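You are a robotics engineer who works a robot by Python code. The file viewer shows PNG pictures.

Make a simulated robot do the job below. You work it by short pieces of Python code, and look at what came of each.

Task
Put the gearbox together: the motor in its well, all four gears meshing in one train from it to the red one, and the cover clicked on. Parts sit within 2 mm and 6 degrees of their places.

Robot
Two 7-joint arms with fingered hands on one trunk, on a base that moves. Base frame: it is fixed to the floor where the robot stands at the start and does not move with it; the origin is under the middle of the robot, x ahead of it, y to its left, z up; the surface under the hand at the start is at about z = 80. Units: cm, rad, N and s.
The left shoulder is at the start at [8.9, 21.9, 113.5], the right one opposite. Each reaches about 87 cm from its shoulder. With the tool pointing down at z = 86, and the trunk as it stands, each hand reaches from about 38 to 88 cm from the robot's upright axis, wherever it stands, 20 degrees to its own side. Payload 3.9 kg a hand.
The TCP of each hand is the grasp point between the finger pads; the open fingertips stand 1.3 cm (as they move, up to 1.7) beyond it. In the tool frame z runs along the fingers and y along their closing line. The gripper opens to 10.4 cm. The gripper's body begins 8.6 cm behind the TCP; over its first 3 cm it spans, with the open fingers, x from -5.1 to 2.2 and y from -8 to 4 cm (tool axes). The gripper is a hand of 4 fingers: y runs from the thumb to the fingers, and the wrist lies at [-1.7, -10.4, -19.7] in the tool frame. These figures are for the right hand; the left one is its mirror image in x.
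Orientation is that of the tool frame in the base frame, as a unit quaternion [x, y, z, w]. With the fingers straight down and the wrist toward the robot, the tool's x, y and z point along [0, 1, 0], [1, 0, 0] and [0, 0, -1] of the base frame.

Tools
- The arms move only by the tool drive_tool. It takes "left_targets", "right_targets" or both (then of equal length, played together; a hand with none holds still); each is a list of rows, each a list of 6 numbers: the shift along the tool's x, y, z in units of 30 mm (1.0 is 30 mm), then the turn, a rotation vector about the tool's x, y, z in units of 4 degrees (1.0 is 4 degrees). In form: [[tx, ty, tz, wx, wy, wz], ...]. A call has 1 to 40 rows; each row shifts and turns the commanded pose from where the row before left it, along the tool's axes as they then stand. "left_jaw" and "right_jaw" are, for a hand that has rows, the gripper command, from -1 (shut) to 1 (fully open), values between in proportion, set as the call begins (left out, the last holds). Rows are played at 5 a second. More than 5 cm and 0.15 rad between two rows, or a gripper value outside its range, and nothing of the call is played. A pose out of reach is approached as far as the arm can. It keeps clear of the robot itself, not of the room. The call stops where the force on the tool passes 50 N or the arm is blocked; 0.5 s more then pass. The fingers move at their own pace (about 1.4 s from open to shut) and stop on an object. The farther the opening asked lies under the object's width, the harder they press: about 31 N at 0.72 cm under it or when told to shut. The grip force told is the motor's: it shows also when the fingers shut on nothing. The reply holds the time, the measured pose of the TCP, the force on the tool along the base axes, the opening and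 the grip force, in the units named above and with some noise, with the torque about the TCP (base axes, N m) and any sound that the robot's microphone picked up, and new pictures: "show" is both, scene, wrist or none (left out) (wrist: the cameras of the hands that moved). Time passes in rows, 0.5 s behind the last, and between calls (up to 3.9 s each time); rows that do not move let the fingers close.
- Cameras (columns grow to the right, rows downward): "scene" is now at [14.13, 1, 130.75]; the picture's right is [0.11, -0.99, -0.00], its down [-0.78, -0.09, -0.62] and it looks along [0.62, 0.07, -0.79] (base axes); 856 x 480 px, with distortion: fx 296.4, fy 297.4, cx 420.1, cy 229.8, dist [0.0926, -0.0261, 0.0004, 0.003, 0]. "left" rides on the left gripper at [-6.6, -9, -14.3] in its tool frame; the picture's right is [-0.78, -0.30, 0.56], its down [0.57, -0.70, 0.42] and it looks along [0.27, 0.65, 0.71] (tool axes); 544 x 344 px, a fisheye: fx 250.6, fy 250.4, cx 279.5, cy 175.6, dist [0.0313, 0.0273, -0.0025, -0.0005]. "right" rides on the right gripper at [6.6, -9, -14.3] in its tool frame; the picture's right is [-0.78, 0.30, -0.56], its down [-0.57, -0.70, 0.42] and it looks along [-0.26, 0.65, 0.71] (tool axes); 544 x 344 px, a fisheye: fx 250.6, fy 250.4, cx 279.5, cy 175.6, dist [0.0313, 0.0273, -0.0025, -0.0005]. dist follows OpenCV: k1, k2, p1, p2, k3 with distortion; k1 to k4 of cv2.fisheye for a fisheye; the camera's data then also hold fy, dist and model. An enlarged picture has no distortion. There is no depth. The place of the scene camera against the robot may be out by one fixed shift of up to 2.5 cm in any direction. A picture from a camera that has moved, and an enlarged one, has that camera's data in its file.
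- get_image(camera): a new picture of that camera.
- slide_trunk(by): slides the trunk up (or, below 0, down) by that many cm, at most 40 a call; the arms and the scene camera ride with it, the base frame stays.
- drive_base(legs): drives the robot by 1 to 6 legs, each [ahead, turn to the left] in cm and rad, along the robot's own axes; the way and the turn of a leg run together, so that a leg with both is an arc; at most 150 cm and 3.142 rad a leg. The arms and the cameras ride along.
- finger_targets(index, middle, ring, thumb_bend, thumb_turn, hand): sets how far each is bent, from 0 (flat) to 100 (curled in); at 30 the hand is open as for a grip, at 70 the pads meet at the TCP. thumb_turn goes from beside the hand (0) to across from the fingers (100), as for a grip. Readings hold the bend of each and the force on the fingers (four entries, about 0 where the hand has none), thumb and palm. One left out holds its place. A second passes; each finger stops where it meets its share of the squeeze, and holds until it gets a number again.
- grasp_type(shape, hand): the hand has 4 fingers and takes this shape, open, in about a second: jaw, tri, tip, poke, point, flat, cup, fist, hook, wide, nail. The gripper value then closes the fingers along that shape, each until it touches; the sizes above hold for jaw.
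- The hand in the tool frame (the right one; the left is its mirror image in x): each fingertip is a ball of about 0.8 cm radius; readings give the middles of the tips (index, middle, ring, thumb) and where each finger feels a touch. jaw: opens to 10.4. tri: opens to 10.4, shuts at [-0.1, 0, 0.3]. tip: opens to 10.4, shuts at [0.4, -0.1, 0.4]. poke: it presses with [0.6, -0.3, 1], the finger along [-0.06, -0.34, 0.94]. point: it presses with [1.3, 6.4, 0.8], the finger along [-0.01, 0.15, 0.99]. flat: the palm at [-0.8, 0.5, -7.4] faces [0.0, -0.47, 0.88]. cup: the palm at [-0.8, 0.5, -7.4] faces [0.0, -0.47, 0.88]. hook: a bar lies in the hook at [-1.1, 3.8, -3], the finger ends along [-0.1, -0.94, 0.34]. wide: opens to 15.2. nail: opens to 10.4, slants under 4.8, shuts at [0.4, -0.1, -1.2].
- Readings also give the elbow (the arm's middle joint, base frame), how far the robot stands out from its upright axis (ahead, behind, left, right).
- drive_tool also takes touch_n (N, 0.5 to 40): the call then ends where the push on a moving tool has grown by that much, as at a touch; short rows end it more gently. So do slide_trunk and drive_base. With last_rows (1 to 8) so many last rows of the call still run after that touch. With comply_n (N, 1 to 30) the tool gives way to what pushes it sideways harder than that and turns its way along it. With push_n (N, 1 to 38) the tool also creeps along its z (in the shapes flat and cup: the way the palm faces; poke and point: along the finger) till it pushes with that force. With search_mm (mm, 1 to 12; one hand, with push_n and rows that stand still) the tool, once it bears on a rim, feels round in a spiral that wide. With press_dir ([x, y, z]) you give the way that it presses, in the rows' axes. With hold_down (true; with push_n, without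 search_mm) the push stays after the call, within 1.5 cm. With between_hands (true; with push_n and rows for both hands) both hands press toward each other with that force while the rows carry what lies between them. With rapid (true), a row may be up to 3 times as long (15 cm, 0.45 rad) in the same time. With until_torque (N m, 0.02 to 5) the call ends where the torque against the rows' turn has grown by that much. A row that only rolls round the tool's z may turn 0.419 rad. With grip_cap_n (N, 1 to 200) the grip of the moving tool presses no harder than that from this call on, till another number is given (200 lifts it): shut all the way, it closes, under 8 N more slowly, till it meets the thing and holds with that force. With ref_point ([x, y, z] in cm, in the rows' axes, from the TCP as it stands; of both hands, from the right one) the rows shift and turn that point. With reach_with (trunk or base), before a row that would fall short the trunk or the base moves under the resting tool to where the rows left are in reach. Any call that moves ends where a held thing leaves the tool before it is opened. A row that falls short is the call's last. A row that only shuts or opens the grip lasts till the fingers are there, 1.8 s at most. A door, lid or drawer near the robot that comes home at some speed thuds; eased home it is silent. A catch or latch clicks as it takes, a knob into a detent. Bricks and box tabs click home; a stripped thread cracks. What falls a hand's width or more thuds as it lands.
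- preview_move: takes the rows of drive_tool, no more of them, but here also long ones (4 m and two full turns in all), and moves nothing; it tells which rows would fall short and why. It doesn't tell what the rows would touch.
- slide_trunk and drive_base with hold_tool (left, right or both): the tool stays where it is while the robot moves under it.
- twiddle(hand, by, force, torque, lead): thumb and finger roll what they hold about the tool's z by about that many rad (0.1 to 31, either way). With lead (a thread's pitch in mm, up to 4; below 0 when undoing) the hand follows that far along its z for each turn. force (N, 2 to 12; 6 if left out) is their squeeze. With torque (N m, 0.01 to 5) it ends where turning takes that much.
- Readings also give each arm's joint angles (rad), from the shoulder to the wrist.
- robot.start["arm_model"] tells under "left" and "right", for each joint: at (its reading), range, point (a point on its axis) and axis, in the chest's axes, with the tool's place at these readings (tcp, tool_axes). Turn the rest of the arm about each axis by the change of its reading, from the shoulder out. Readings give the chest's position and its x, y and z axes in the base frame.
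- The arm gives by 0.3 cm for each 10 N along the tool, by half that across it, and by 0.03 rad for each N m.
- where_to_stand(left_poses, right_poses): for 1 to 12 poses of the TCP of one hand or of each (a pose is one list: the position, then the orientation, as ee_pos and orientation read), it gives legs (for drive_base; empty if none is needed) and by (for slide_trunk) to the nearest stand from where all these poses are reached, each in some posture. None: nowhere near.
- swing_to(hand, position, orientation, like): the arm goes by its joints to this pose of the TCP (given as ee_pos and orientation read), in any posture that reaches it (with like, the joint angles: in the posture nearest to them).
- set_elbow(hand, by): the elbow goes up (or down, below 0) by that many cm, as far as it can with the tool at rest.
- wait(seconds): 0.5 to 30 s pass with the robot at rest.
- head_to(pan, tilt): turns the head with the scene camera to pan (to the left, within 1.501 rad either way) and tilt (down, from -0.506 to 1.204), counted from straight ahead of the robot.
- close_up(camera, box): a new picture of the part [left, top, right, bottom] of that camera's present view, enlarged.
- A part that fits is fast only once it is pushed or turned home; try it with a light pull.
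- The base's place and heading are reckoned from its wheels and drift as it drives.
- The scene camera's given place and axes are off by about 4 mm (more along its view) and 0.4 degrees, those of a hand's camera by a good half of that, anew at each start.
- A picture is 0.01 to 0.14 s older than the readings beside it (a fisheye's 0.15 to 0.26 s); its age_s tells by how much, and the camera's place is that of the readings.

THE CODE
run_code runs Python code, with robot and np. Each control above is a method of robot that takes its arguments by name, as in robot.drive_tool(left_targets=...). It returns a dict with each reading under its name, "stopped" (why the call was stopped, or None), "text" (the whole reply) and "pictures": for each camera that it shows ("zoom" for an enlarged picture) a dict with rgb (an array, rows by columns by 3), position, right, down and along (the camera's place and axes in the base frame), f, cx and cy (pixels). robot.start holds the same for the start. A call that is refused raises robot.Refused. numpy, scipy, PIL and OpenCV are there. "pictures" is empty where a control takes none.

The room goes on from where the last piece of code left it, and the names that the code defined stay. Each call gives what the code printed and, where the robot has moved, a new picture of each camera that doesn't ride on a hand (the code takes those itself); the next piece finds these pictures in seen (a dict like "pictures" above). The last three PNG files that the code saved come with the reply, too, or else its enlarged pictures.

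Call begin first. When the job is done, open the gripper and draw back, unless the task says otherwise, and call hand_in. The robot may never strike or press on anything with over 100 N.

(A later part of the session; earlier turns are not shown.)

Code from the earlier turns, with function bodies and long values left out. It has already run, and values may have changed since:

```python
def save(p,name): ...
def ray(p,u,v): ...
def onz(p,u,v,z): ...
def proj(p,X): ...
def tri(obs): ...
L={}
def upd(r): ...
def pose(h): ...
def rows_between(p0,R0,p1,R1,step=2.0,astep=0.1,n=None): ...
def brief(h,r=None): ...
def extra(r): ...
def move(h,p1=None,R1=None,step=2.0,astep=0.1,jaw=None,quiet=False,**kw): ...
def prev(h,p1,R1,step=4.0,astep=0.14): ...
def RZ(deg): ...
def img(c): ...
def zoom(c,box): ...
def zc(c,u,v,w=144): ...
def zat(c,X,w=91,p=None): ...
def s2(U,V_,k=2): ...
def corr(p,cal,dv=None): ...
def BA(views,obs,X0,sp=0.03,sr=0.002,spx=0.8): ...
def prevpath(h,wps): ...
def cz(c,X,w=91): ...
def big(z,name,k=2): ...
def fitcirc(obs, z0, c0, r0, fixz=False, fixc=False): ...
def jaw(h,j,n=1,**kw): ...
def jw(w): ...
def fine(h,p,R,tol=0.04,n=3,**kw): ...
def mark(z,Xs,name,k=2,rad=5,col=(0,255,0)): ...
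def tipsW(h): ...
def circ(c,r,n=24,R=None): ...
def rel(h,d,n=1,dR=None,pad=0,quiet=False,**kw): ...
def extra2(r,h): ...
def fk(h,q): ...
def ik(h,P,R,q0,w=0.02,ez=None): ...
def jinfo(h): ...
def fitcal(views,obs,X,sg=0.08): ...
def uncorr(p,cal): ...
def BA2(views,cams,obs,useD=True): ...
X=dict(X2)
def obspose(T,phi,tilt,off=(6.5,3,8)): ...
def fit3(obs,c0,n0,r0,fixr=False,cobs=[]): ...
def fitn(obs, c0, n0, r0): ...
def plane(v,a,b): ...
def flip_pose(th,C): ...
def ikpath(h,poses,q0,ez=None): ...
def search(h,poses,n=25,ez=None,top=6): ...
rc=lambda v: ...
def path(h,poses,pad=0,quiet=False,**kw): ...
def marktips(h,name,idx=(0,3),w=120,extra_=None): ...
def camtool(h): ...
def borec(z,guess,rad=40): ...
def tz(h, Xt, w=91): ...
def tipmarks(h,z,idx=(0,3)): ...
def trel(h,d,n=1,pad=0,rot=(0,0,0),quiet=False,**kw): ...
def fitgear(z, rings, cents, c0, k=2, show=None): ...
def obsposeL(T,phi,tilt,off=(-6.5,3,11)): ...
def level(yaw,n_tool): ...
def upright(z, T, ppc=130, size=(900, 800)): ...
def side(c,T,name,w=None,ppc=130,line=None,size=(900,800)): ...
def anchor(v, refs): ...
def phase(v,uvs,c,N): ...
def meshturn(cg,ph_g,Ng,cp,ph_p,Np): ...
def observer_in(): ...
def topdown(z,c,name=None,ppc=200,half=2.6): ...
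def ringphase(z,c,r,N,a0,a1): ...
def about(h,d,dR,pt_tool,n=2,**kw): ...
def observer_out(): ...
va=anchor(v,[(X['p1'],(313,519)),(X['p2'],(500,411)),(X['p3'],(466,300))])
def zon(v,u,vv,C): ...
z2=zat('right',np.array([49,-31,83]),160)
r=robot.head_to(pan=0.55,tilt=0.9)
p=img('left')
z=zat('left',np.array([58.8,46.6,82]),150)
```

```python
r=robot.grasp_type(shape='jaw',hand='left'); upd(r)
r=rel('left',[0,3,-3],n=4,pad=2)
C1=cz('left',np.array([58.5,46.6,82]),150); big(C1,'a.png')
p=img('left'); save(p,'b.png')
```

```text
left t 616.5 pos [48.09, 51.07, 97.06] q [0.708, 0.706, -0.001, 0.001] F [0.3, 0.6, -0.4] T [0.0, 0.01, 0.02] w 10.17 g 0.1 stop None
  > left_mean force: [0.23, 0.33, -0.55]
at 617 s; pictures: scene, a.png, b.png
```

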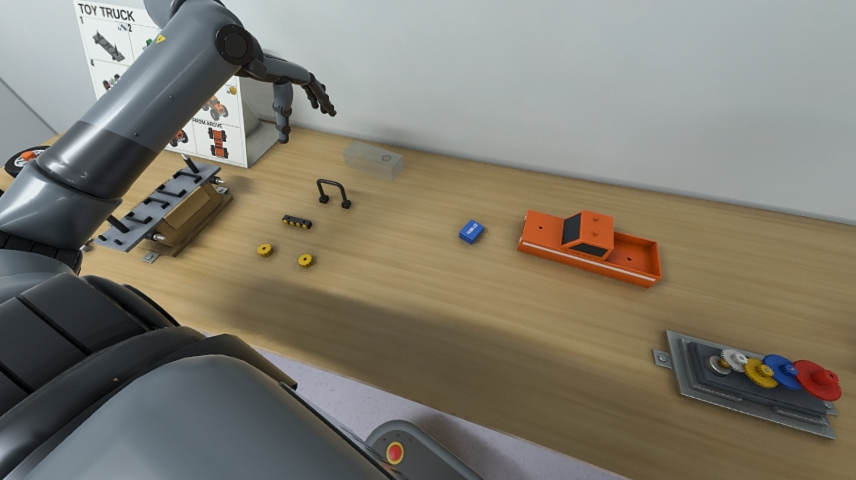

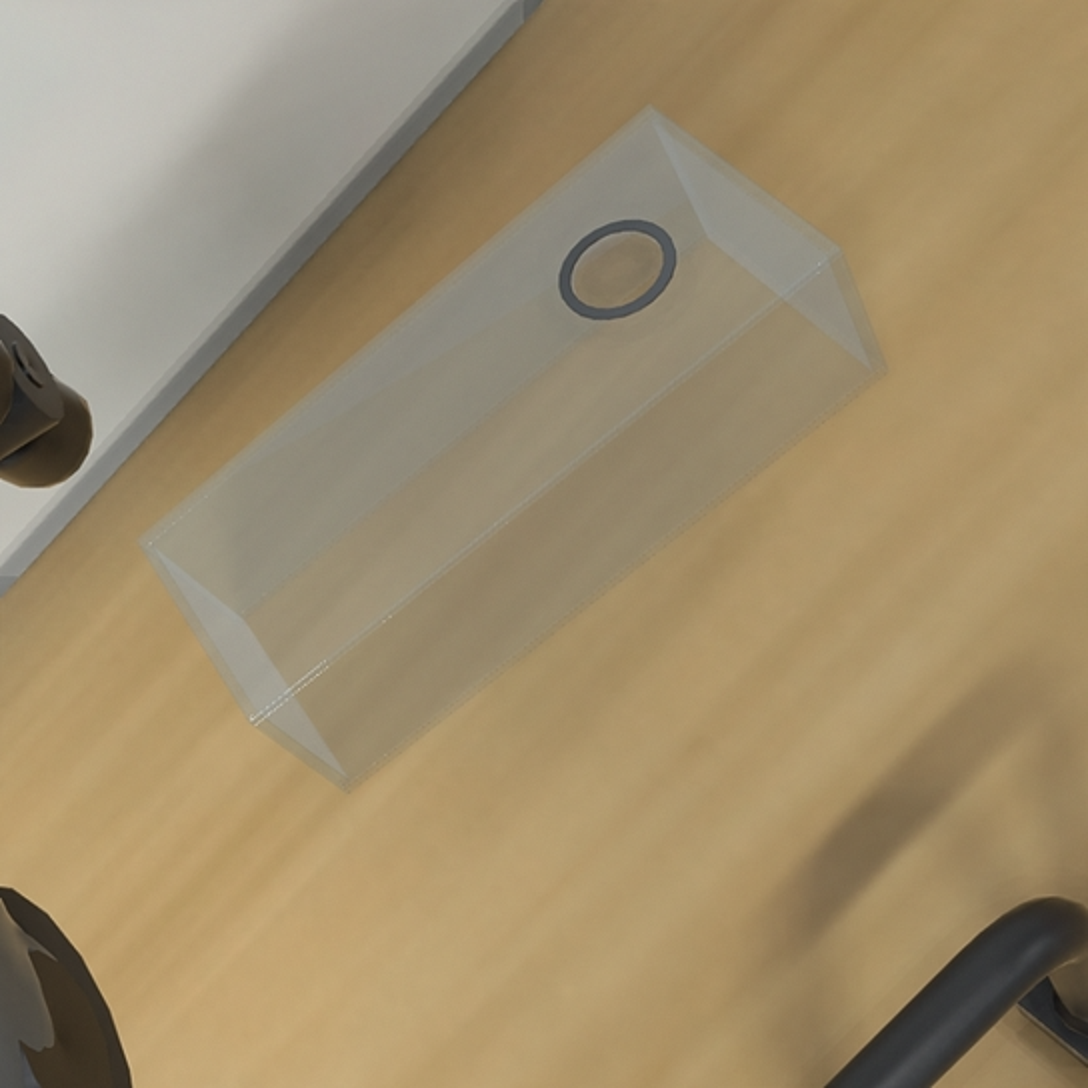

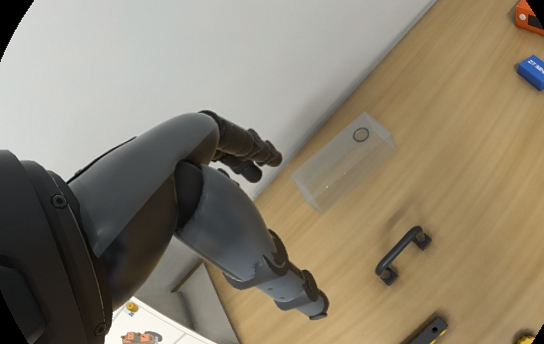

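```python
from scipy.optimize import least_squares
from scipy.spatial.transform import Rotation as Rot
def boxpts(c,yaw,Ln,W,H,z0=80.0):
    a=np.array([np.cos(yaw),np.sin(yaw),0]); b=np.array([-np.sin(yaw),np.cos(yaw),0]) # a: across (away from the robot), b: along (to +y)
    c=np.array([c[0],c[1],z0])
    D={}
    for nf,sa in (('N',-1),('F',1)):
        for lr,sb in (('L',1),('R',-1)):
            for tb,h in (('b',0),('t',H)):
                D[tb+nf+lr]=c+sa*W/2*a+sb*Ln/2*b+np.array([0,0,h])
    return D
obs={'tFR':(652,104),'tNR':(840,248),'tNL':(252,724),'tFL':(139,542),'bNR':(888,371),'bNL':(347,794)}
def res(x):
    D=boxpts(x[:2],x[2],x[3],x[4],x[5])
    return np.concatenate([proj(C1,D[k]).ravel()-np.array(s2(*uv)) for k,uv in obs.items()])
s=least_squares(res,[58.8,46.6,0.26,14,5.7,4.5])
print(s.x, np.degrees(s.x[2]), np.round(s.fun,1))
CB=s.x.copy()
ring=onz(C1,*s2(617,270),80+s.x[5]); print(ring)
a=np.array([np.cos(CB[2]),np.sin(CB[2])]); b=np.array([-a[1],a[0]])
print('ring rel',np.dot(ring[:2]-CB[:2],a),np.dot(ring[:2]-CB[:2],b))
dc=(X['dNL']+X['dFL']+X['dNR']+X['dFR'])/4
yw=np.radians(15.2); a=np.array([np.cos(yw),np.sin(yw)]); b=np.array([-a[1],a[0]])
print('deck c',dc,'p4 rel',np.dot(X['p4'][:2]-dc[:2],a),np.dot(X['p4'][:2]-dc[:2],b))
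for uv in [(573,283),(662,257),(560,285),(676,255)]:
    print(np.linalg.norm(onz(C1,*s2(*uv),80+s.x[5])-ring))
```

```text
[59.932 45.889  0.095 14.294  5.739  4.537] 5.4253046836286645 [-0.5  0.7  0.3  0.1 -0.7 -0.1 -0.2  0.1  0.5 -0.4  0.6 -0.5]
[60.422 41.694 84.537]
ring rel 0.09079391149101262 -4.222490657608216
deck c [ 48.845 -30.811  83.133] p4 rel -0.01630575012891693 -4.154883753041736
0.894960180861945
0.8884100668755514
1.1621610637089197
1.1561349090467257
at 617 s; pictures: none, as the robot has not moved
```

```python
n15=np.array([np.cos(np.radians(15.2)),np.sin(np.radians(15.2))])
for uv in [(540,5),(270,300),(0,595)]:
    P=onz(C1,*s2(*uv),80); print(P, P[:2]@n15)
print('cover c normal dist',CB[:2]@n15)
print(L.keys())
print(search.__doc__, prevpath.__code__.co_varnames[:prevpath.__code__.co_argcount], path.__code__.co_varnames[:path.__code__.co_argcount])
for P,yw in [((46,5,83),0),((46,5,83),8),((46,0,83),5),((48,25,83),15)]:
    print(P,yw)
    for h in ('left','right'):
        print(h); search(h,[(np.array(P,float),RZ(yw))],n=12,top=2)
```

```text
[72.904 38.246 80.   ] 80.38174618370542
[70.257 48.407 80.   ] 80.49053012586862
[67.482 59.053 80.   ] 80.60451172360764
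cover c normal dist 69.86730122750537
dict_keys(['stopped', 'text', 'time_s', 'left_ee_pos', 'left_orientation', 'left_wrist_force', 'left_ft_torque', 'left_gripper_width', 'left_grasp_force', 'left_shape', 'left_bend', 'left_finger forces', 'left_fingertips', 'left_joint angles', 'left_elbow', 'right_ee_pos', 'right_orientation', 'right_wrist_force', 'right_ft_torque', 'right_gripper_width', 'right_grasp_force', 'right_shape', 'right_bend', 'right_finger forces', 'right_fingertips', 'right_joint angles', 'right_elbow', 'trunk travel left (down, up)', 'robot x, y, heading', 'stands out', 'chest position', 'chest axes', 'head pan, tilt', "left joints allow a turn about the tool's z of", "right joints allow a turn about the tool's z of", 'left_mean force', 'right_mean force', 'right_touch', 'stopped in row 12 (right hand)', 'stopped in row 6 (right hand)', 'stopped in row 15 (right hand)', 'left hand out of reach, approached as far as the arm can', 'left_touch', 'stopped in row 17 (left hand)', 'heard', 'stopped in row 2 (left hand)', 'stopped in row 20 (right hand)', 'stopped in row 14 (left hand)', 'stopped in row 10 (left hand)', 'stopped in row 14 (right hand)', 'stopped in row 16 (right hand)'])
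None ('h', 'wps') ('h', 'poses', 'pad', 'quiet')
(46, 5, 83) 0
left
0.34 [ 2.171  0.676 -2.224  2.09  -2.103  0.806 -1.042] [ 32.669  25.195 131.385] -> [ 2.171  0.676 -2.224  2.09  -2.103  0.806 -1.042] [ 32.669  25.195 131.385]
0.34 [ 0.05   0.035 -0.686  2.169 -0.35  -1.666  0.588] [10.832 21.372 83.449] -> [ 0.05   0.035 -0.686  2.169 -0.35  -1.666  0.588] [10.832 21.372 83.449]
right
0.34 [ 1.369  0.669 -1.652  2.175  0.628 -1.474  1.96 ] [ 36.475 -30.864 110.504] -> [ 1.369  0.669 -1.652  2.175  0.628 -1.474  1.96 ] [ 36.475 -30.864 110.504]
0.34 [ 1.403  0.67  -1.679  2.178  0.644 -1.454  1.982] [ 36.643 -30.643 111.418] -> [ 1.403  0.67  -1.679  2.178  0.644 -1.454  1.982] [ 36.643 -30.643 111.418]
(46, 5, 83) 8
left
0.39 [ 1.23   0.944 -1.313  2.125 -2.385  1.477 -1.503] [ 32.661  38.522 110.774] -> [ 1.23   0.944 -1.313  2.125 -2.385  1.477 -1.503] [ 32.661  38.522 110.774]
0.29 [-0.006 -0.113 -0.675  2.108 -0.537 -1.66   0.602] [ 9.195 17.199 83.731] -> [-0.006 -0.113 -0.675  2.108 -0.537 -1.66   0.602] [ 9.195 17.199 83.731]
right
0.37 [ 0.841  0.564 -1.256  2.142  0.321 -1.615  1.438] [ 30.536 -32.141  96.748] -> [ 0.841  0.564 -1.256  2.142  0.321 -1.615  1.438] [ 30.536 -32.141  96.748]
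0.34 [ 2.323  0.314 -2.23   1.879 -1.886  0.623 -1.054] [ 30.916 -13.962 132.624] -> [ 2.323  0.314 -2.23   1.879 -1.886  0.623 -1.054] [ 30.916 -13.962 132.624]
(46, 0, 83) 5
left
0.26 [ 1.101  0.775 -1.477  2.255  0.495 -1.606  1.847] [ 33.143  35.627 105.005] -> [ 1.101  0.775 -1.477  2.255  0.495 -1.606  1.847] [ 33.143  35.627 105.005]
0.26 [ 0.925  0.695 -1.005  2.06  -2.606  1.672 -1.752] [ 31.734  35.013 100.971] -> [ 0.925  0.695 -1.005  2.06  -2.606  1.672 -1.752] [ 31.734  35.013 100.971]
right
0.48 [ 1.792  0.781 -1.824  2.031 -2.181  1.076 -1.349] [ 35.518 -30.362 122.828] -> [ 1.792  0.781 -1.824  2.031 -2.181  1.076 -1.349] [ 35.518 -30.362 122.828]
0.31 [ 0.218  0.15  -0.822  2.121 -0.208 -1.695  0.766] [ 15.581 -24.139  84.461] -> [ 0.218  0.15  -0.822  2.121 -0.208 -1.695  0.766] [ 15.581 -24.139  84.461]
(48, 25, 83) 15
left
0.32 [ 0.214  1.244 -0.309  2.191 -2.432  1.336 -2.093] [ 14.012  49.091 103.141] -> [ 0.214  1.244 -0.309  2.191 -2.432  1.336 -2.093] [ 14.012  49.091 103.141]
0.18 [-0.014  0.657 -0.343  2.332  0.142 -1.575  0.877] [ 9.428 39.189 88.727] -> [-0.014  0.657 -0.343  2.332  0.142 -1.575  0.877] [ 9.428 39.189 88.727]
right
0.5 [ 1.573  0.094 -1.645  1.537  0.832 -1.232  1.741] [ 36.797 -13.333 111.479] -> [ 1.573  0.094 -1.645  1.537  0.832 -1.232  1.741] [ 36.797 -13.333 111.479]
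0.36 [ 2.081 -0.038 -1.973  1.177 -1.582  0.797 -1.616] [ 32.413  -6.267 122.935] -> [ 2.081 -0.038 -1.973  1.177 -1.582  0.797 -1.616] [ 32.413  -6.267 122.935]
at 617 s; pictures: none, as the robot has not moved
```

```python
def ikpath(h,poses,q0=None):
    q=np.array(L[h+'_joint angles']) if q0 is None else np.array(q0)
    for P,R in poses:
        out=ik(h,np.array(P,float),R,q)
        print(np.round(P,1), out)
        q=out[0]
ycov=np.degrees(CB[2])
wp=[((55,46,95),RZ(ycov)),((59.9,45.9,90),RZ(ycov)),((59.9,45.9,83),RZ(ycov)),((59.9,45.9,90),RZ(ycov)),((55,32,90),RZ(8)),((50,27,88),RZ(10)),((50,27,83),RZ(10))]
try:
    ikpath('left',wp)
except Exception as e:
    print('err',e)
print(prevpath('left',[(np.array(P,float),R) for P,R in wp]))
```

```text
[55 46 95] (array([ 0.09 ,  1.167,  0.16 ,  1.958,  1.008, -1.349,  0.416]), np.float64(2.023733155620006e-05), np.float64(0.555535036606386), array([ 11.801,  48.979, 101.668]))
[59.9 45.9 90. ] (array([ 0.251,  1.08 , -0.048,  1.769,  0.903, -1.252,  0.381]), np.float64(1.042381749686818e-05), np.float64(0.7438100373935856), array([15.555, 47.32 , 99.908]))
[59.9 45.9 83. ] (array([ 0.192,  1.006, -0.116,  1.71 ,  0.813, -1.12 ,  0.368]), np.float64(4.959547223956122e-06), np.float64(0.8029346825275547), array([14.587, 46.247, 97.468]))
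[59.9 45.9 90. ] (array([ 0.251,  1.079, -0.047,  1.769,  0.902, -1.253,  0.38 ]), np.float64(4.593703225613044e-06), np.float64(0.7439028208879039), array([15.563, 47.304, 99.88 ]))
[55 32 90] (array([ 0.196,  0.991, -0.177,  2.17 ,  0.649, -1.451,  0.771]), np.float64(2.150086954491808e-05), np.float64(0.34284193543797326), array([14.714, 45.896, 96.974]))
[50 27 88] (array([ 0.097,  0.954, -0.27 ,  2.36 ,  0.484, -1.524,  0.938]), np.float64(1.1413846875523344e-05), np.float64(0.15347548475858863), array([12.382, 45.321, 95.283]))
[50 27 83] (array([ 0.031,  0.928, -0.35 ,  2.296,  0.37 , -1.403,  0.948]), np.float64(6.880450628655319e-06), np.float64(0.21744875753422788), array([10.651, 44.809, 94.212]))
8 every row is in reach
left fingertips at the last pose, as now bent (base frame): [[56.0, 26.8, 82.6], [55.7, 29.1, 82.5], [55.2, 31.5, 82.8], [44.0, 25.8, 82.8]]
{'stopped': None, 'text': 'every row is in reach\nleft fingertips at the last pose, as now bent (base frame): [[56.0, 26.8, 82.6], [55.7, 29.1, 82.5], [55.2, 31.5, 82.8], [44.0, 25.8, 82.8]]', 'every row is in reach': '', 'left fingertips at the last pose, as now bent (base frame)': [[56.0, 26.8, 82.6], [55.7, 29.1, 82.5], [55.2, 31.5, 82.8], [44.0, 25.8, 82.8]], 'pictures': {}}
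at 617 s; pictures: scene
```

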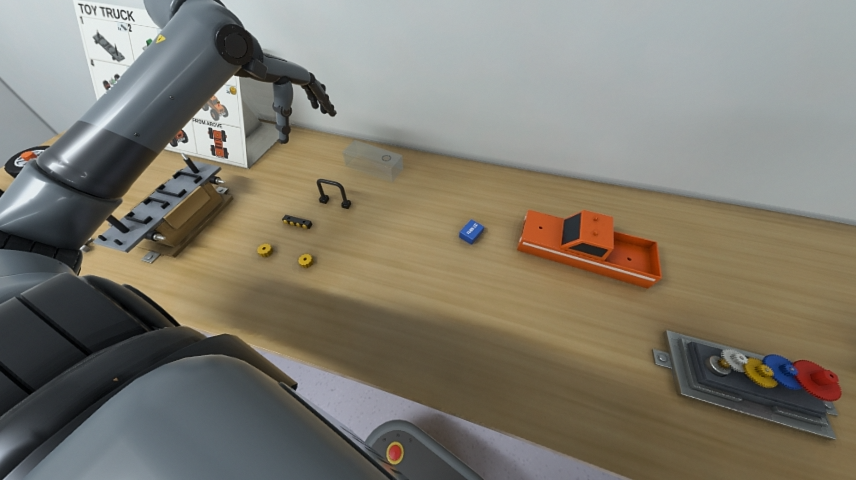

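```python
wpR=[((54,-15,98),RZ(25)),((52,10,97),RZ(25)),((53,29,92),RZ(20)),((53,29,83),RZ(20)),((53,29,95),RZ(20)),((48,5,95),RZ(18)),((48.85,-30.8,95),RZ(15.2)),((48.85,-30.8,85.6),RZ(15.2))]
ikpath('right',wpR)
ikpath('left',[((59.9,45.9,90),RZ(ycov)),((53,29,90),RZ(20)),((53,29,83),RZ(20))])
r=robot.grasp_type(shape='tri',hand='left'); upd(r)
r=jaw('left',jw(8.2),n=4)
print(L['left_fingertips'], L['left_gripper_width'])
r=move('left',np.array([59.93,45.89,90]),RZ(ycov),step=2.0)
jinfo('left')
C2=cz('left',np.array([59.9,45.9,83]),190); big(C2,'a.png')
```

```text
[ 54 -15  98] (array([ 0.559,  0.735, -0.297,  2.231,  0.837, -1.674,  0.469]), np.float64(2.6859022152420772e-05), np.float64(0.28192412559150126), array([ 24.655, -39.305,  95.847]))
[52 10 97] (array([ 0.933,  0.251, -0.804,  1.936,  0.494, -1.736,  0.844]), np.float64(2.512152982168805e-05), np.float64(0.2711745258945293), array([ 33.037, -23.239,  97.228]))
[53 29 92] (array([ 1.422, -0.083, -1.2  ,  1.23 ,  0.689, -1.384,  1.233]), np.float64(7.050866746427601e-05), np.float64(0.31821485802743005), array([ 34.729,  -9.812, 107.36 ]))
[53 29 83] (array([ 1.304, -0.127, -1.342,  1.133,  0.603, -1.235,  1.289]), np.float64(6.162803316440689e-06), np.float64(0.27435936799330507), array([ 33.43 ,  -9.659, 103.694]))
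[53 29 95] (array([ 1.466, -0.076, -1.152,  1.24 ,  0.721, -1.427,  1.213]), np.float64(7.139139439465222e-06), np.float64(0.32513337597550046), array([ 34.961,  -9.635, 108.71 ]))
[48  5 95] (array([ 1.024,  0.621, -1.012,  2.221,  0.663, -1.666,  1.227]), np.float64(3.2458937071146244e-05), np.float64(0.29243502508709485), array([ 33.734, -32.387, 102.474]))
[ 48.8 -30.8  95. ] (array([ 0.107,  0.788,  0.165,  2.352,  0.895, -1.656,  0.263]), np.float64(5.6179590566463474e-05), np.float64(0.16168003461865021), array([ 12.882, -43.003,  92.667]))
[ 48.8 -30.8  85.6] (array([-0.07 ,  0.714,  0.043,  2.294,  0.719, -1.424,  0.175]), np.float64(1.2128816395867225e-05), np.float64(0.21931051792355127), array([  8.007, -41.384,  90.376]))
[59.9 45.9 90. ] (array([ 0.258,  1.013, -0.006,  1.764,  0.858, -1.299,  0.343]), np.float64(2.6328750576621973e-05), np.float64(0.7078797311295575), array([16.023, 46.377, 98.438]))
[53 29 90] (array([ 0.224,  0.841, -0.253,  2.246,  0.418, -1.677,  0.974]), np.float64(3.148287781071804e-05), np.float64(0.26716401068125695), array([15.891, 42.974, 93.695]))
[53 29 83] (array([ 0.119,  0.816, -0.344,  2.17 ,  0.292, -1.503,  1.001]), np.float64(8.285063102257482e-06), np.float64(0.34312431460709414), array([13.12 , 42.533, 92.239]))
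[[-1.16, 4.9, 0.42], [1.09, 4.93, 0.36], [3.04, -0.79, -5.42], [-0.02, -4.9, 0.28]] 8.21
left t 621.0 pos [59.89, 45.84, 89.98] q [0.673, 0.74, 0.0, -0.001] F [-0.4, 0.3, -0.1] T [-0.03, -0.01, 0.0] w 8.21 g 0.0 stop None
  > left joints allow a turn about the tool's z of: [1.745, -2.793]
   q [0.25, 1.141, -0.093, 1.773, 0.941, -1.21, 0.415] elbow [15.28, 47.99, 101.49]
at 621 s; pictures: scene, a.png
```

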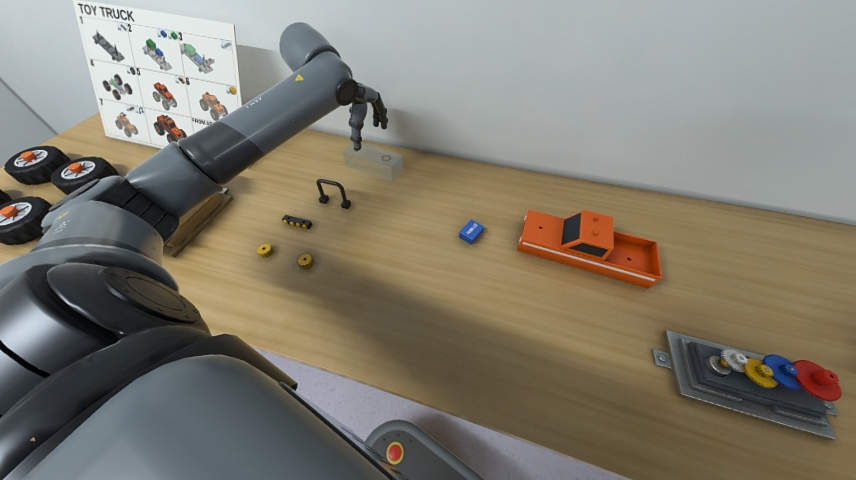

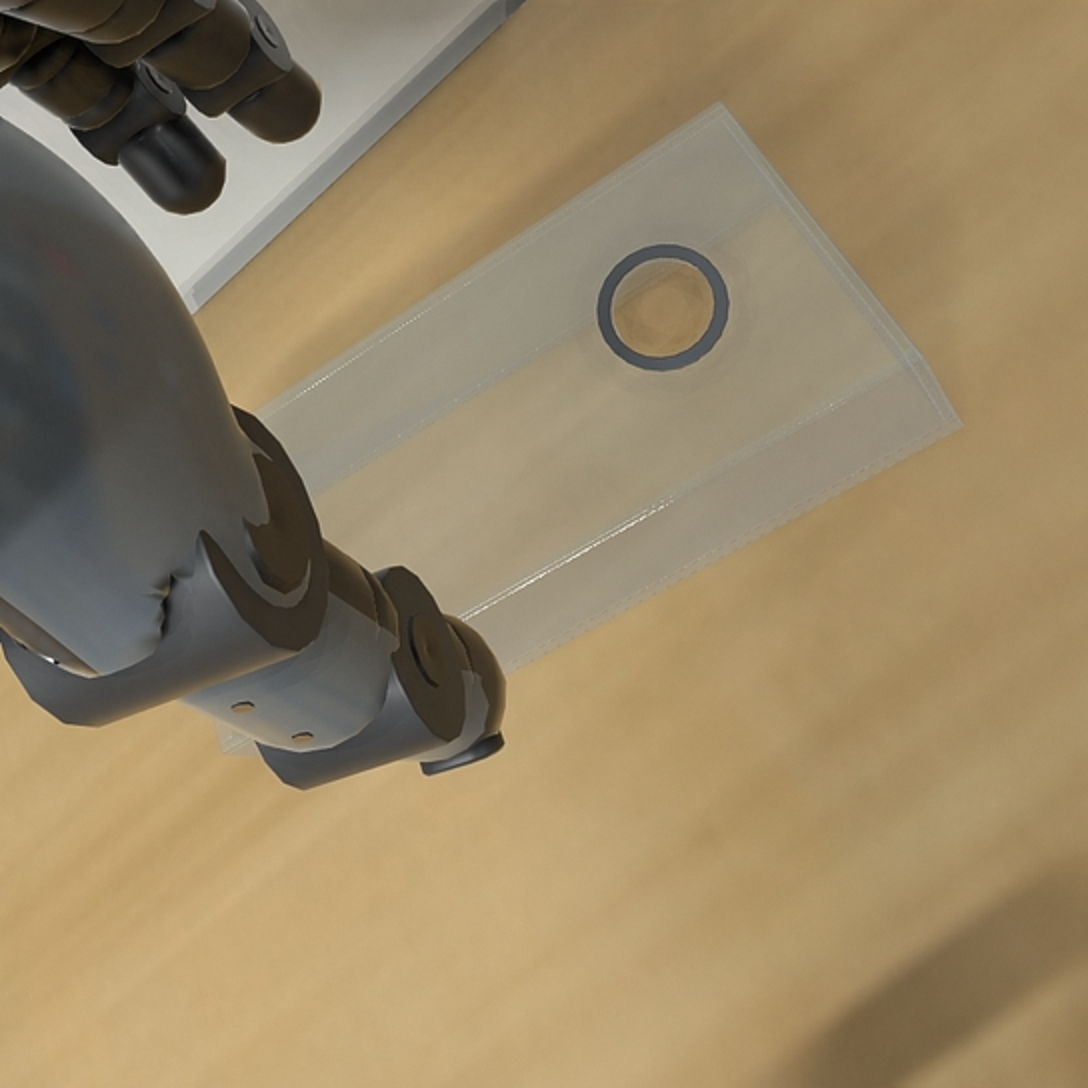

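```python
obs2={'tFR':(722,100),'tNR':(921,355),'bNR':(963,425),'tNL':(221,753)}
D=boxpts(CB[:2],*CB[2:])
for k,uv in obs2.items():
    print(k, np.round(D[k],2), np.round(proj(C2,D[k]).ravel()-np.array(s2(*uv)),1), tri([(C1,*s2(*obs[k])),(C2,*s2(*uv))]))
print(tri([(C1,*s2(617,270)),(C2,*s2(663,307))]))
def res(x):
    D=boxpts(x[:2],x[2],x[3],x[4],x[5])
    return np.concatenate([proj(C1,D[k]).ravel()-np.array(s2(*uv)) for k,uv in obs.items()]+[proj(C2,D[k]+np.array([x[6],x[7],x[8]])).ravel()-np.array(s2(*uv)) for k,uv in obs2.items()])
s=least_squares(res,list(CB)+[0,0,0]); print(s.x,np.round(s.fun,1))
```

```text
tFR [63.46 39.04 84.54] [-6.6  3.7] (array([63.825, 38.851, 84.069]), [0.09224275702569708, 0.09224275702570196])
tNR [57.75 38.5  84.54] [-8.7  1.9] (array([57.825, 38.361, 84.343]), [0.12441513794072476, 0.12441513794071417])
bNR [57.75 38.5  80.  ] [-7.4  1.4] (array([57.825, 38.369, 79.754]), [0.12779769914127662, 0.127797699141289])
tNL [56.4  52.73 84.54] [-2.7 -0.9] (array([56.377, 52.694, 84.483]), [0.03927083553541766, 0.03927083553539619])
(array([60.49 , 41.595, 84.334]), [0.10944555374062684, 0.10944555374060422])
[59.935 45.889  0.094 14.297  5.738  4.532 -0.113 -0.25   0.189] [-0.4  0.7  0.4  0.2 -0.7 -0.1 -0.2  0.1  0.5 -0.4  0.5 -0.6 -0.5  0.3  0.2 -0.2  0.4  0.  -0.  -0.1]
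at 621 s; pictures: none, as the robot has not moved
```

```python
r=rel('left',[0,-0.1,-7.0],n=10,touch_n=3)
p=img('left'); save(p,'a.png')
```

```text
left t 624.1 pos [59.95, 45.82, 82.84] q [0.673, 0.74, 0.0, -0.001] F [-0.1, 0.6, -0.2] T [-0.02, 0.01, -0.02] w 8.21 g 0.1 stop None
at 624 s; pictures: scene, a.png
```

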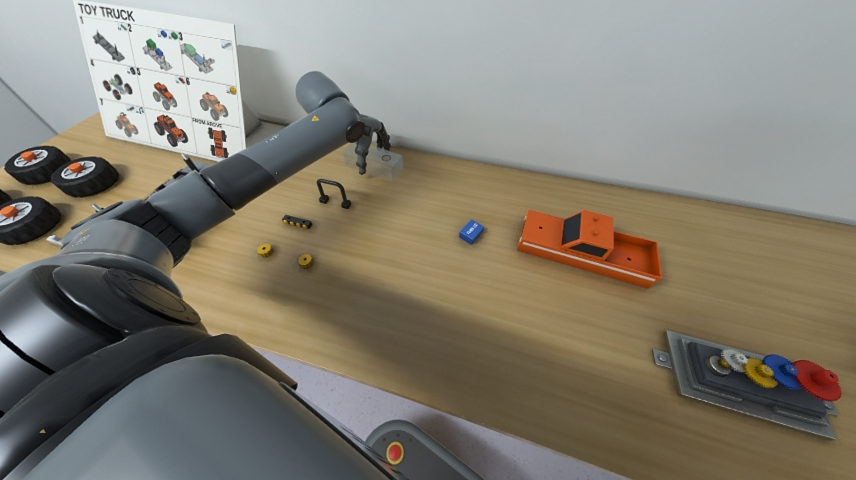

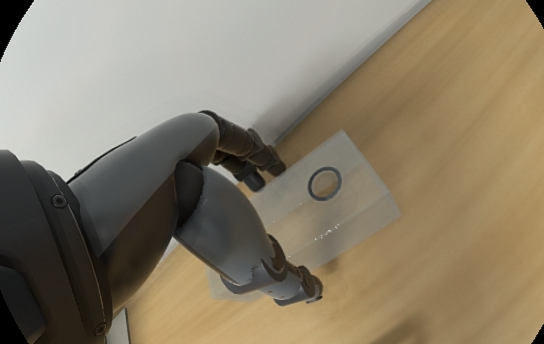

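```python
r=jaw('left',-1,n=8,grip_cap_n=7)
brief('left'); print(L['left_finger forces'],L['left_fingertips'],L.get('left_touch'))
r=rel('left',[0,0,2],n=5,pad=2)
print(L['left_finger forces'],L['left_fingertips'])
p=img('left'); save(p,'a.png')
z=zat('scene',np.array([59.5,47,84]),100); save(z,'b.png')
```

```text
left t 627.0 pos [59.95, 45.84, 82.88] q [0.673, 0.74, 0.001, 0.0] F [0.4, 0.4, -0.1] T [-0.05, -0.04, -0.02] w 5.27 g 7.3 stop None
[3.5, 3.0, 0.0, 0.1, 6.3, 0.1] [[-1.02, 3.4, 0.42], [1.12, 3.34, 0.4], [3.03, -0.69, -6.27], [-0.02, -3.52, 0.26]] [[-0.96, 2.76, 0.4], [1.06, 2.85, 0.46], None, [0.04, -2.97, 0.27]]
left t 628.5 pos [59.9, 45.83, 85.07] q [0.673, 0.74, 0.001, 0.0] F [0.1, 0.5, -1.0] T [0.03, 0.02, -0.01] w 5.27 g 6.9 stop None
  > left_mean force: [-0.25, -0.18, -0.39]
  > left_touch: [[-1.03, 2.88, 0.37], [1.09, 2.76, 0.41], -, [-0.02, -2.9, 0.34]]
[3.6, 3.0, 0.0, 0.1, 6.4, 0.1] [[-1.02, 3.4, 0.42], [1.12, 3.34, 0.4], [2.96, -0.41, -6.45], [-0.02, -3.52, 0.26]]
at 629 s; pictures: scene, a.png, b.png
```

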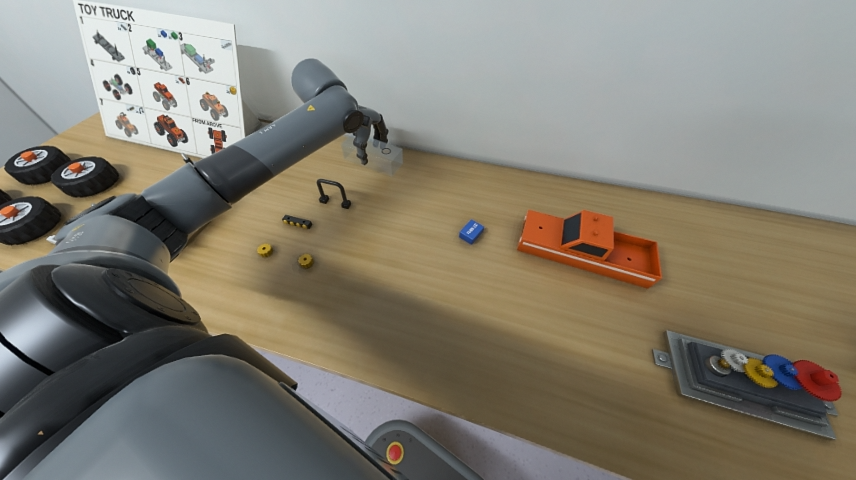

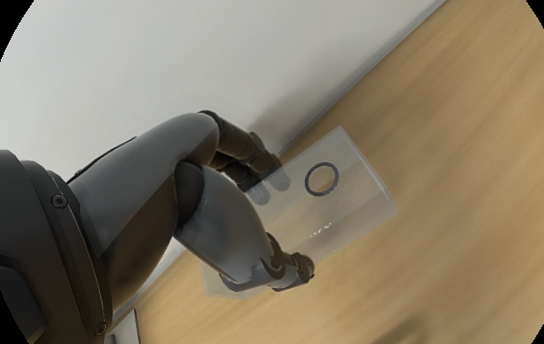

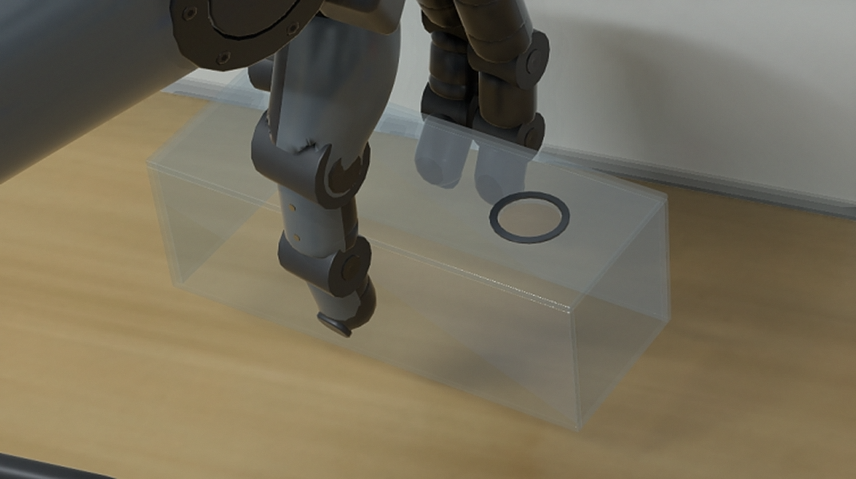

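```python
r=rel('left',[0,0,6],n=5)
r=move('left',np.array([53,29,91]),RZ(20),step=1.2,astep=0.04)
jinfo('left')
r=rel('left',[0,0,-6.8],n=7,touch_n=3)
r=rel('left',[0,0,-1.8],n=14,touch_n=1.5)
print(L['left_finger forces'])
z=zat('scene',np.array([52.5,30,83]),100); save(z,'b.png')
```

```text
left t 629.9 pos [60.01, 45.82, 90.96] q [0.673, 0.74, 0.001, 0.0] F [-0.3, -0.3, 0.3] T [-0.01, -0.02, 0.01] w 5.27 g 7.1 stop None
  > left_touch: [[-0.97, 2.78, 0.41], [1.13, 2.82, 0.43], -, [0.01, -2.87, 0.32]]
left t 633.4 pos [52.82, 29.01, 90.95] q [0.573, 0.819, 0.0, -0.002] F [-0.2, -0.7, 0.0] T [-0.02, -0.04, -0.01] w 5.27 g 7.2 stop None
  > left_touch: [[-1.04, 2.76, 0.39], [1.03, 2.86, 0.45], -, [0.01, -2.89, 0.29]]
  > left joints allow a turn about the tool's z of: [4.189, -1.571]
   q [0.262, 1.044, -0.319, 2.276, 0.557, -1.606, 1.119] elbow [15.6, 46.41, 98.87]
left t 636.6 pos [52.94, 28.85, 84.1] q [0.573, 0.82, 0.0, -0.001] F [-0.2, 0.6, -1.0] T [0.01, -0.01, -0.01] w 5.27 g 7.4 stop None
  > left_touch: [[-1.02, 2.83, 0.4], [1.21, 2.84, 0.37], -, [0.03, -2.89, 0.3]]
left t 639.5 pos [52.92, 28.8, 82.93] q [0.573, 0.82, 0.0, -0.002] F [-0.2, -0.5, 0.8] T [0.03, 0.04, 0.02] w 5.22 g 7.0 stop stopped in row 12 (left hand): the force on the tool changed by as much as was asked; the commanded pose now lies on the row's line, as far along as the tool got
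  > left_touch: [[-1.0, 2.92, 0.38], [1.02, 2.76, 0.39], -, [-0.12, -2.97, 0.28]]
[3.4, 2.8, 0.0, 0.0, 6.5, 0.0]
at 639 s; pictures: scene, b.png
```

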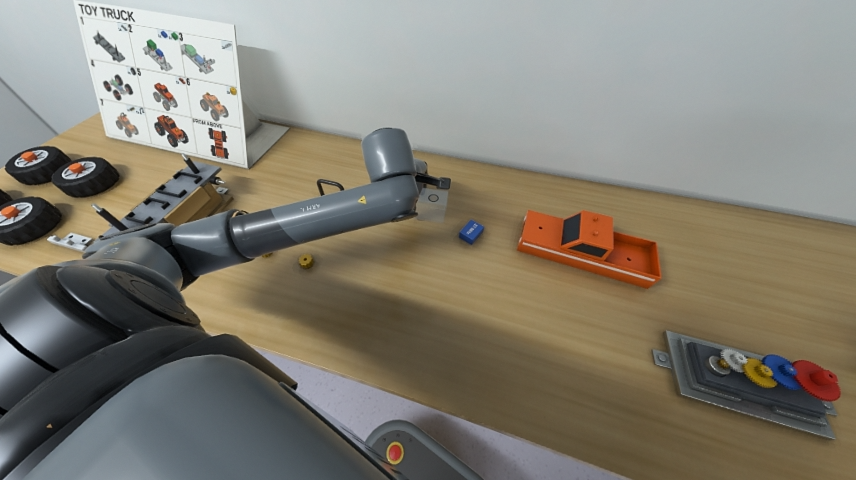

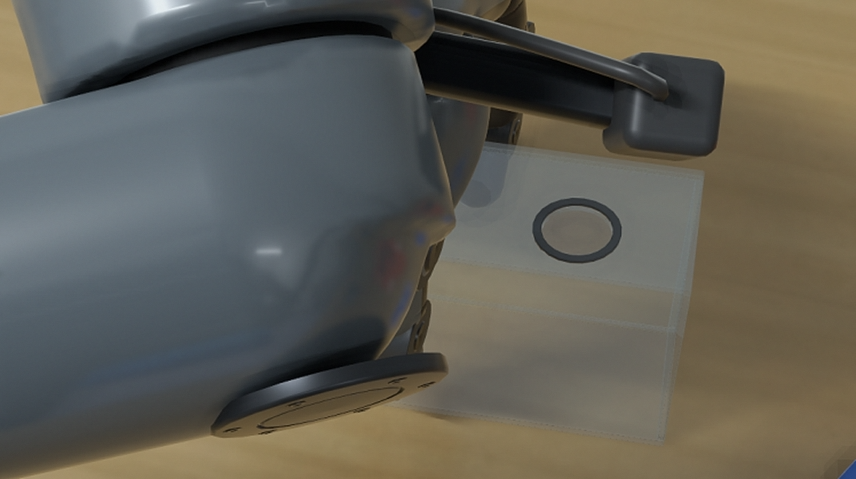

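```python
r=jaw('left',jw(8.2),n=5)
r=rel('left',[0,0,8],n=8,touch_n=3)
r=move('left',np.array([50,40,100]),RZ(10),step=2.5)
r=move('left',np.array([48,54,100]),RZ(0),step=2.5)
jinfo('left')
r=robot.grasp_type(shape='tri',hand='right'); upd(r)
r=jaw('right',jw(8.2),n=4)
print(prevpath('right',[(np.array(P,float),R) for P,R in [((54,-15,98),RZ(25)),((52,10,97),RZ(25)),((50,24,95),RZ(20))]])['text'])
```

```text
left t 645.2 pos [53.0, 28.96, 90.94] q [0.574, 0.819, 0.0, 0.0] F [0.7, -0.5, -0.5] T [-0.01, -0.03, -0.03] w 8.28 g 0.0 stop None
left t 646.9 pos [50.02, 39.88, 99.99] q [0.643, 0.766, 0.0, -0.001] F [0.6, 0.1, 0.0] T [0.04, 0.0, -0.01] w 8.28 g 0.1 stop None
  > left joints allow a turn about the tool's z of: [3.665, -2.269]
left t 648.7 pos [47.94, 54.08, 100.12] q [0.705, 0.71, -0.003, 0.002] F [0.8, 0.3, -0.7] T [0.01, 0.0, 0.03] w 8.28 g 0.2 stop None
  > left joints allow a turn about the tool's z of: [1.571, -1.92]
   q [-0.045, 1.101, 0.578, 1.915, 1.189, -1.541, 0.068] elbow [8.45, 48.92, 100.61]
7 every row is in reach
right fingertips at the last pose, as now bent (base frame): [[54.2, 26.7, 94.6], [54.9, 24.6, 94.6], [50.3, 21.0, 100.4], [45.3, 22.3, 94.7]]
every row is in reach
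right fingertips at the last pose, as now bent (base frame): [[54.2, 26.7, 94.6], [54.9, 24.6, 94.6], [50.3, 21.0, 100.4], [45.3, 22.3, 94.7]]
at 651 s; pictures: scene
```

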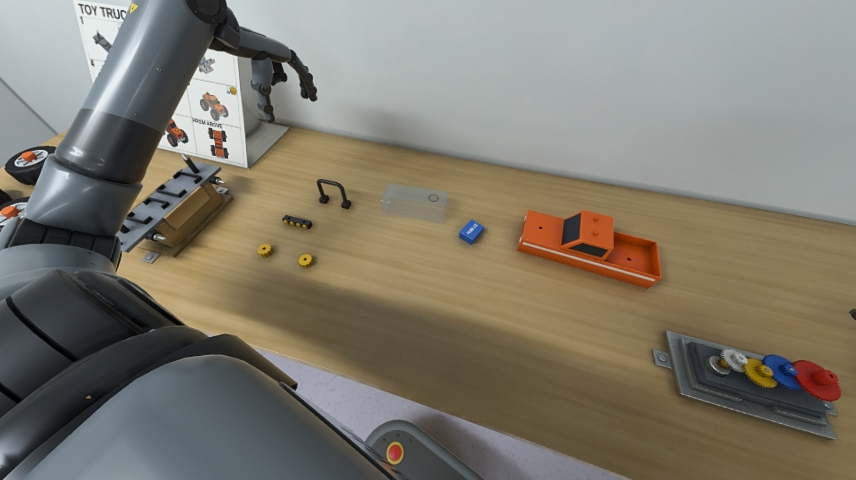

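```python
r=path('right',[(np.array(P,float),R) for P,R in [((54,-15,98),RZ(25)),((52,10,97),RZ(25)),((49,22,94),RZ(20))]],pad=2)
jinfo('right')
C3=cz('right',np.array([52.9,28.8,83]),170); big(C3,'a.png')
```

```text
Traceback (most recent call last):
  File "code131", line 1, in <module>
    r=path('right',[(np.array(P,float),R) for P,R in [((54,-15,98),RZ(25)),((52,10,97),RZ(25)),((49,22,94),RZ(20))]],pad=2)
  File "code61", line 6, in path
    r=upd(robot.drive_tool(**{h+'_targets':rows+[[0]*6]*pad},**kw))
          ~~~~~~~~~~~~~~~~^^^^^^^^^^^^^^^^^^^^^^^^^^^^^^^^^^^^^^^^
Refused: row 1 steps farther than a row can; nothing moved
at 651 s; pictures: scene
```

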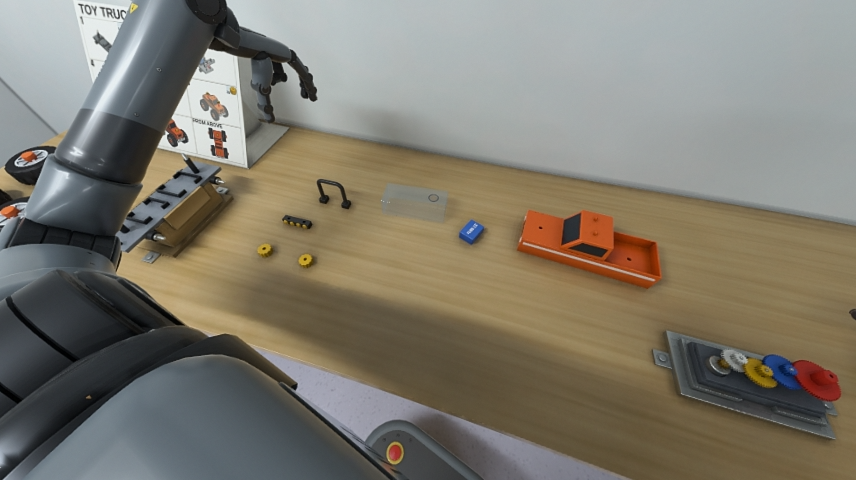

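```python
for P,R in [((54,-15,98),RZ(25)),((52,10,97),RZ(25)),((49,22,94),RZ(20))]:
    r=move('right',np.array(P,float),R,step=2.5)
    jinfo('right')
    if r['stopped']: break
robot.wait(seconds=0.5)
C3=cz('right',np.array([52.9,28.8,83]),170); big(C3,'a.png')
```

```text
right t 653.6 pos [54.03, -14.91, 97.93] q [0.536, 0.844, 0.001, 0.0] F [-0.1, 0.2, -0.2] T [0.04, -0.01, 0.03] w 8.27 g 0.0 stop None
  > right joints allow a turn about the tool's z of: [2.269, -3.665]
   q [0.579, 0.841, -0.347, 2.241, 0.901, -1.59, 0.525] elbow [24.46, -41.36, 98.1]
right t 656.3 pos [51.93, 9.88, 96.86] q [0.537, 0.844, 0.0, 0.0] F [0.1, 0.2, 0.1] T [0.04, 0.03, 0.03] w 8.27 g 0.0 stop None
  > right joints allow a turn about the tool's z of: [2.094, -2.793]
   q [1.0, 0.347, -0.871, 1.957, 0.586, -1.676, 0.929] elbow [34.14, -25.5, 99.7]
right t 658.0 pos [49.04, 22.18, 94.02] q [0.575, 0.818, -0.001, -0.001] F [-0.7, -0.8, -0.4] T [0.03, -0.03, -0.02] w 8.27 g 0.0 stop None
  > right joints allow a turn about the tool's z of: [1.222, -2.269]
   q [1.272, 0.127, -1.143, 1.67, 0.623, -1.59, 1.279] elbow [36.12, -16.64, 104.63]
at 658 s; pictures: scene, a.png
```

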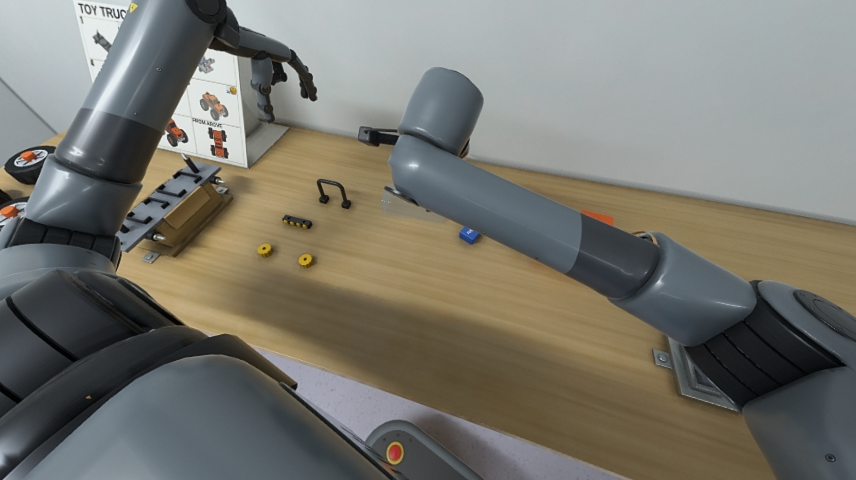

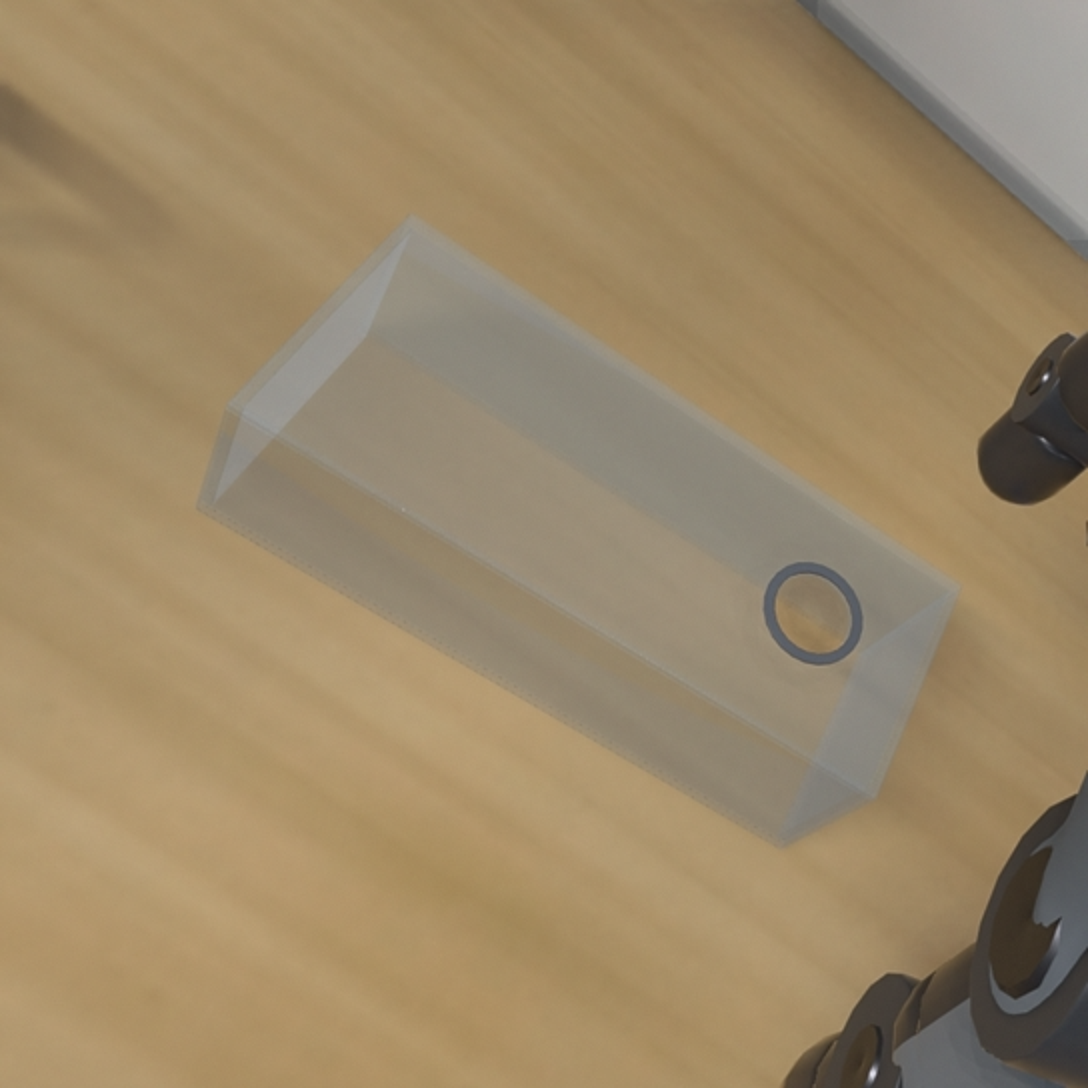

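```python
obs3={'tFL':(411,213),'tNL':(227,405),'bNL':(196,508),'bNR':(782,849),'tNR':(878,798),'tFR':(961,587)}
def res(x):
    D=boxpts(x[:2],x[2],x[3],x[4],x[5])
    return np.concatenate([proj(C3,D[k]).ravel()-np.array(s2(*uv)) for k,uv in obs3.items()])
s=least_squares(res,[52.9,28.8,0.35,14.3,5.7,4.5]); print(s.x,np.degrees(s.x[2]),np.round(s.fun,1))
CB2=s.x.copy()
ring=onz(C3,*s2(813,613),80+s.x[5]); a=np.array([np.cos(CB2[2]),np.sin(CB2[2])]); b=np.array([-a[1],a[0]])
print('ring rel',np.dot(ring[:2]-CB2[:2],a),np.dot(ring[:2]-CB2[:2],b))
```

```text
[52.899 28.768  0.365 14.161  5.684  4.543] 20.929569508437222 [-0.3  0.4  0.1 -0.3  0.   0.1 -0.1 -0.3 -0.5  0.4  0.8 -0.3]
ring rel 0.05761907204745941 -4.146756751555864
at 658 s; pictures: none, as the robot has not moved
```

```python
yc=np.degrees(CB2[2])
r=move('right',np.array([CB2[0],CB2[1],90]),RZ(yc),step=1.5,pad=2) if False else move('right',np.array([CB2[0],CB2[1],90]),RZ(yc),step=1.5)
r=rel('right',[0,0,-7.0],n=10,touch_n=3)
jinfo('right')
T1=tz('right',np.array([3.5,0,0.5]),200); big(T1,'a.png')
print(L['right_fingertips'])
```

```text
right t 660.2 pos [52.99, 28.68, 90.02] q [0.567, 0.824, 0.001, 0.002] F [-0.6, -0.5, -0.1] T [0.0, 0.05, 0.06] w 8.27 g 0.1 stop None
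  > right joints allow a turn about the tool's z of: [0.349, -1.396]
right t 663.5 pos [52.95, 28.66, 83.07] q [0.567, 0.824, 0.001, 0.002] F [0.4, -0.1, -0.6] T [0.0, -0.02, -0.01] w 8.27 g 0.0 stop None
   q [1.541, -0.044, -1.599, 1.206, 0.866, -1.08, 1.468] elbow [35.17, -9.86, 110.12]
[[1.1, 4.89, 0.37], [-1.07, 4.79, 0.39], [-3.03, -0.76, -5.44], [0.03, -5.04, 0.34]]
at 664 s; pictures: scene, a.png
```

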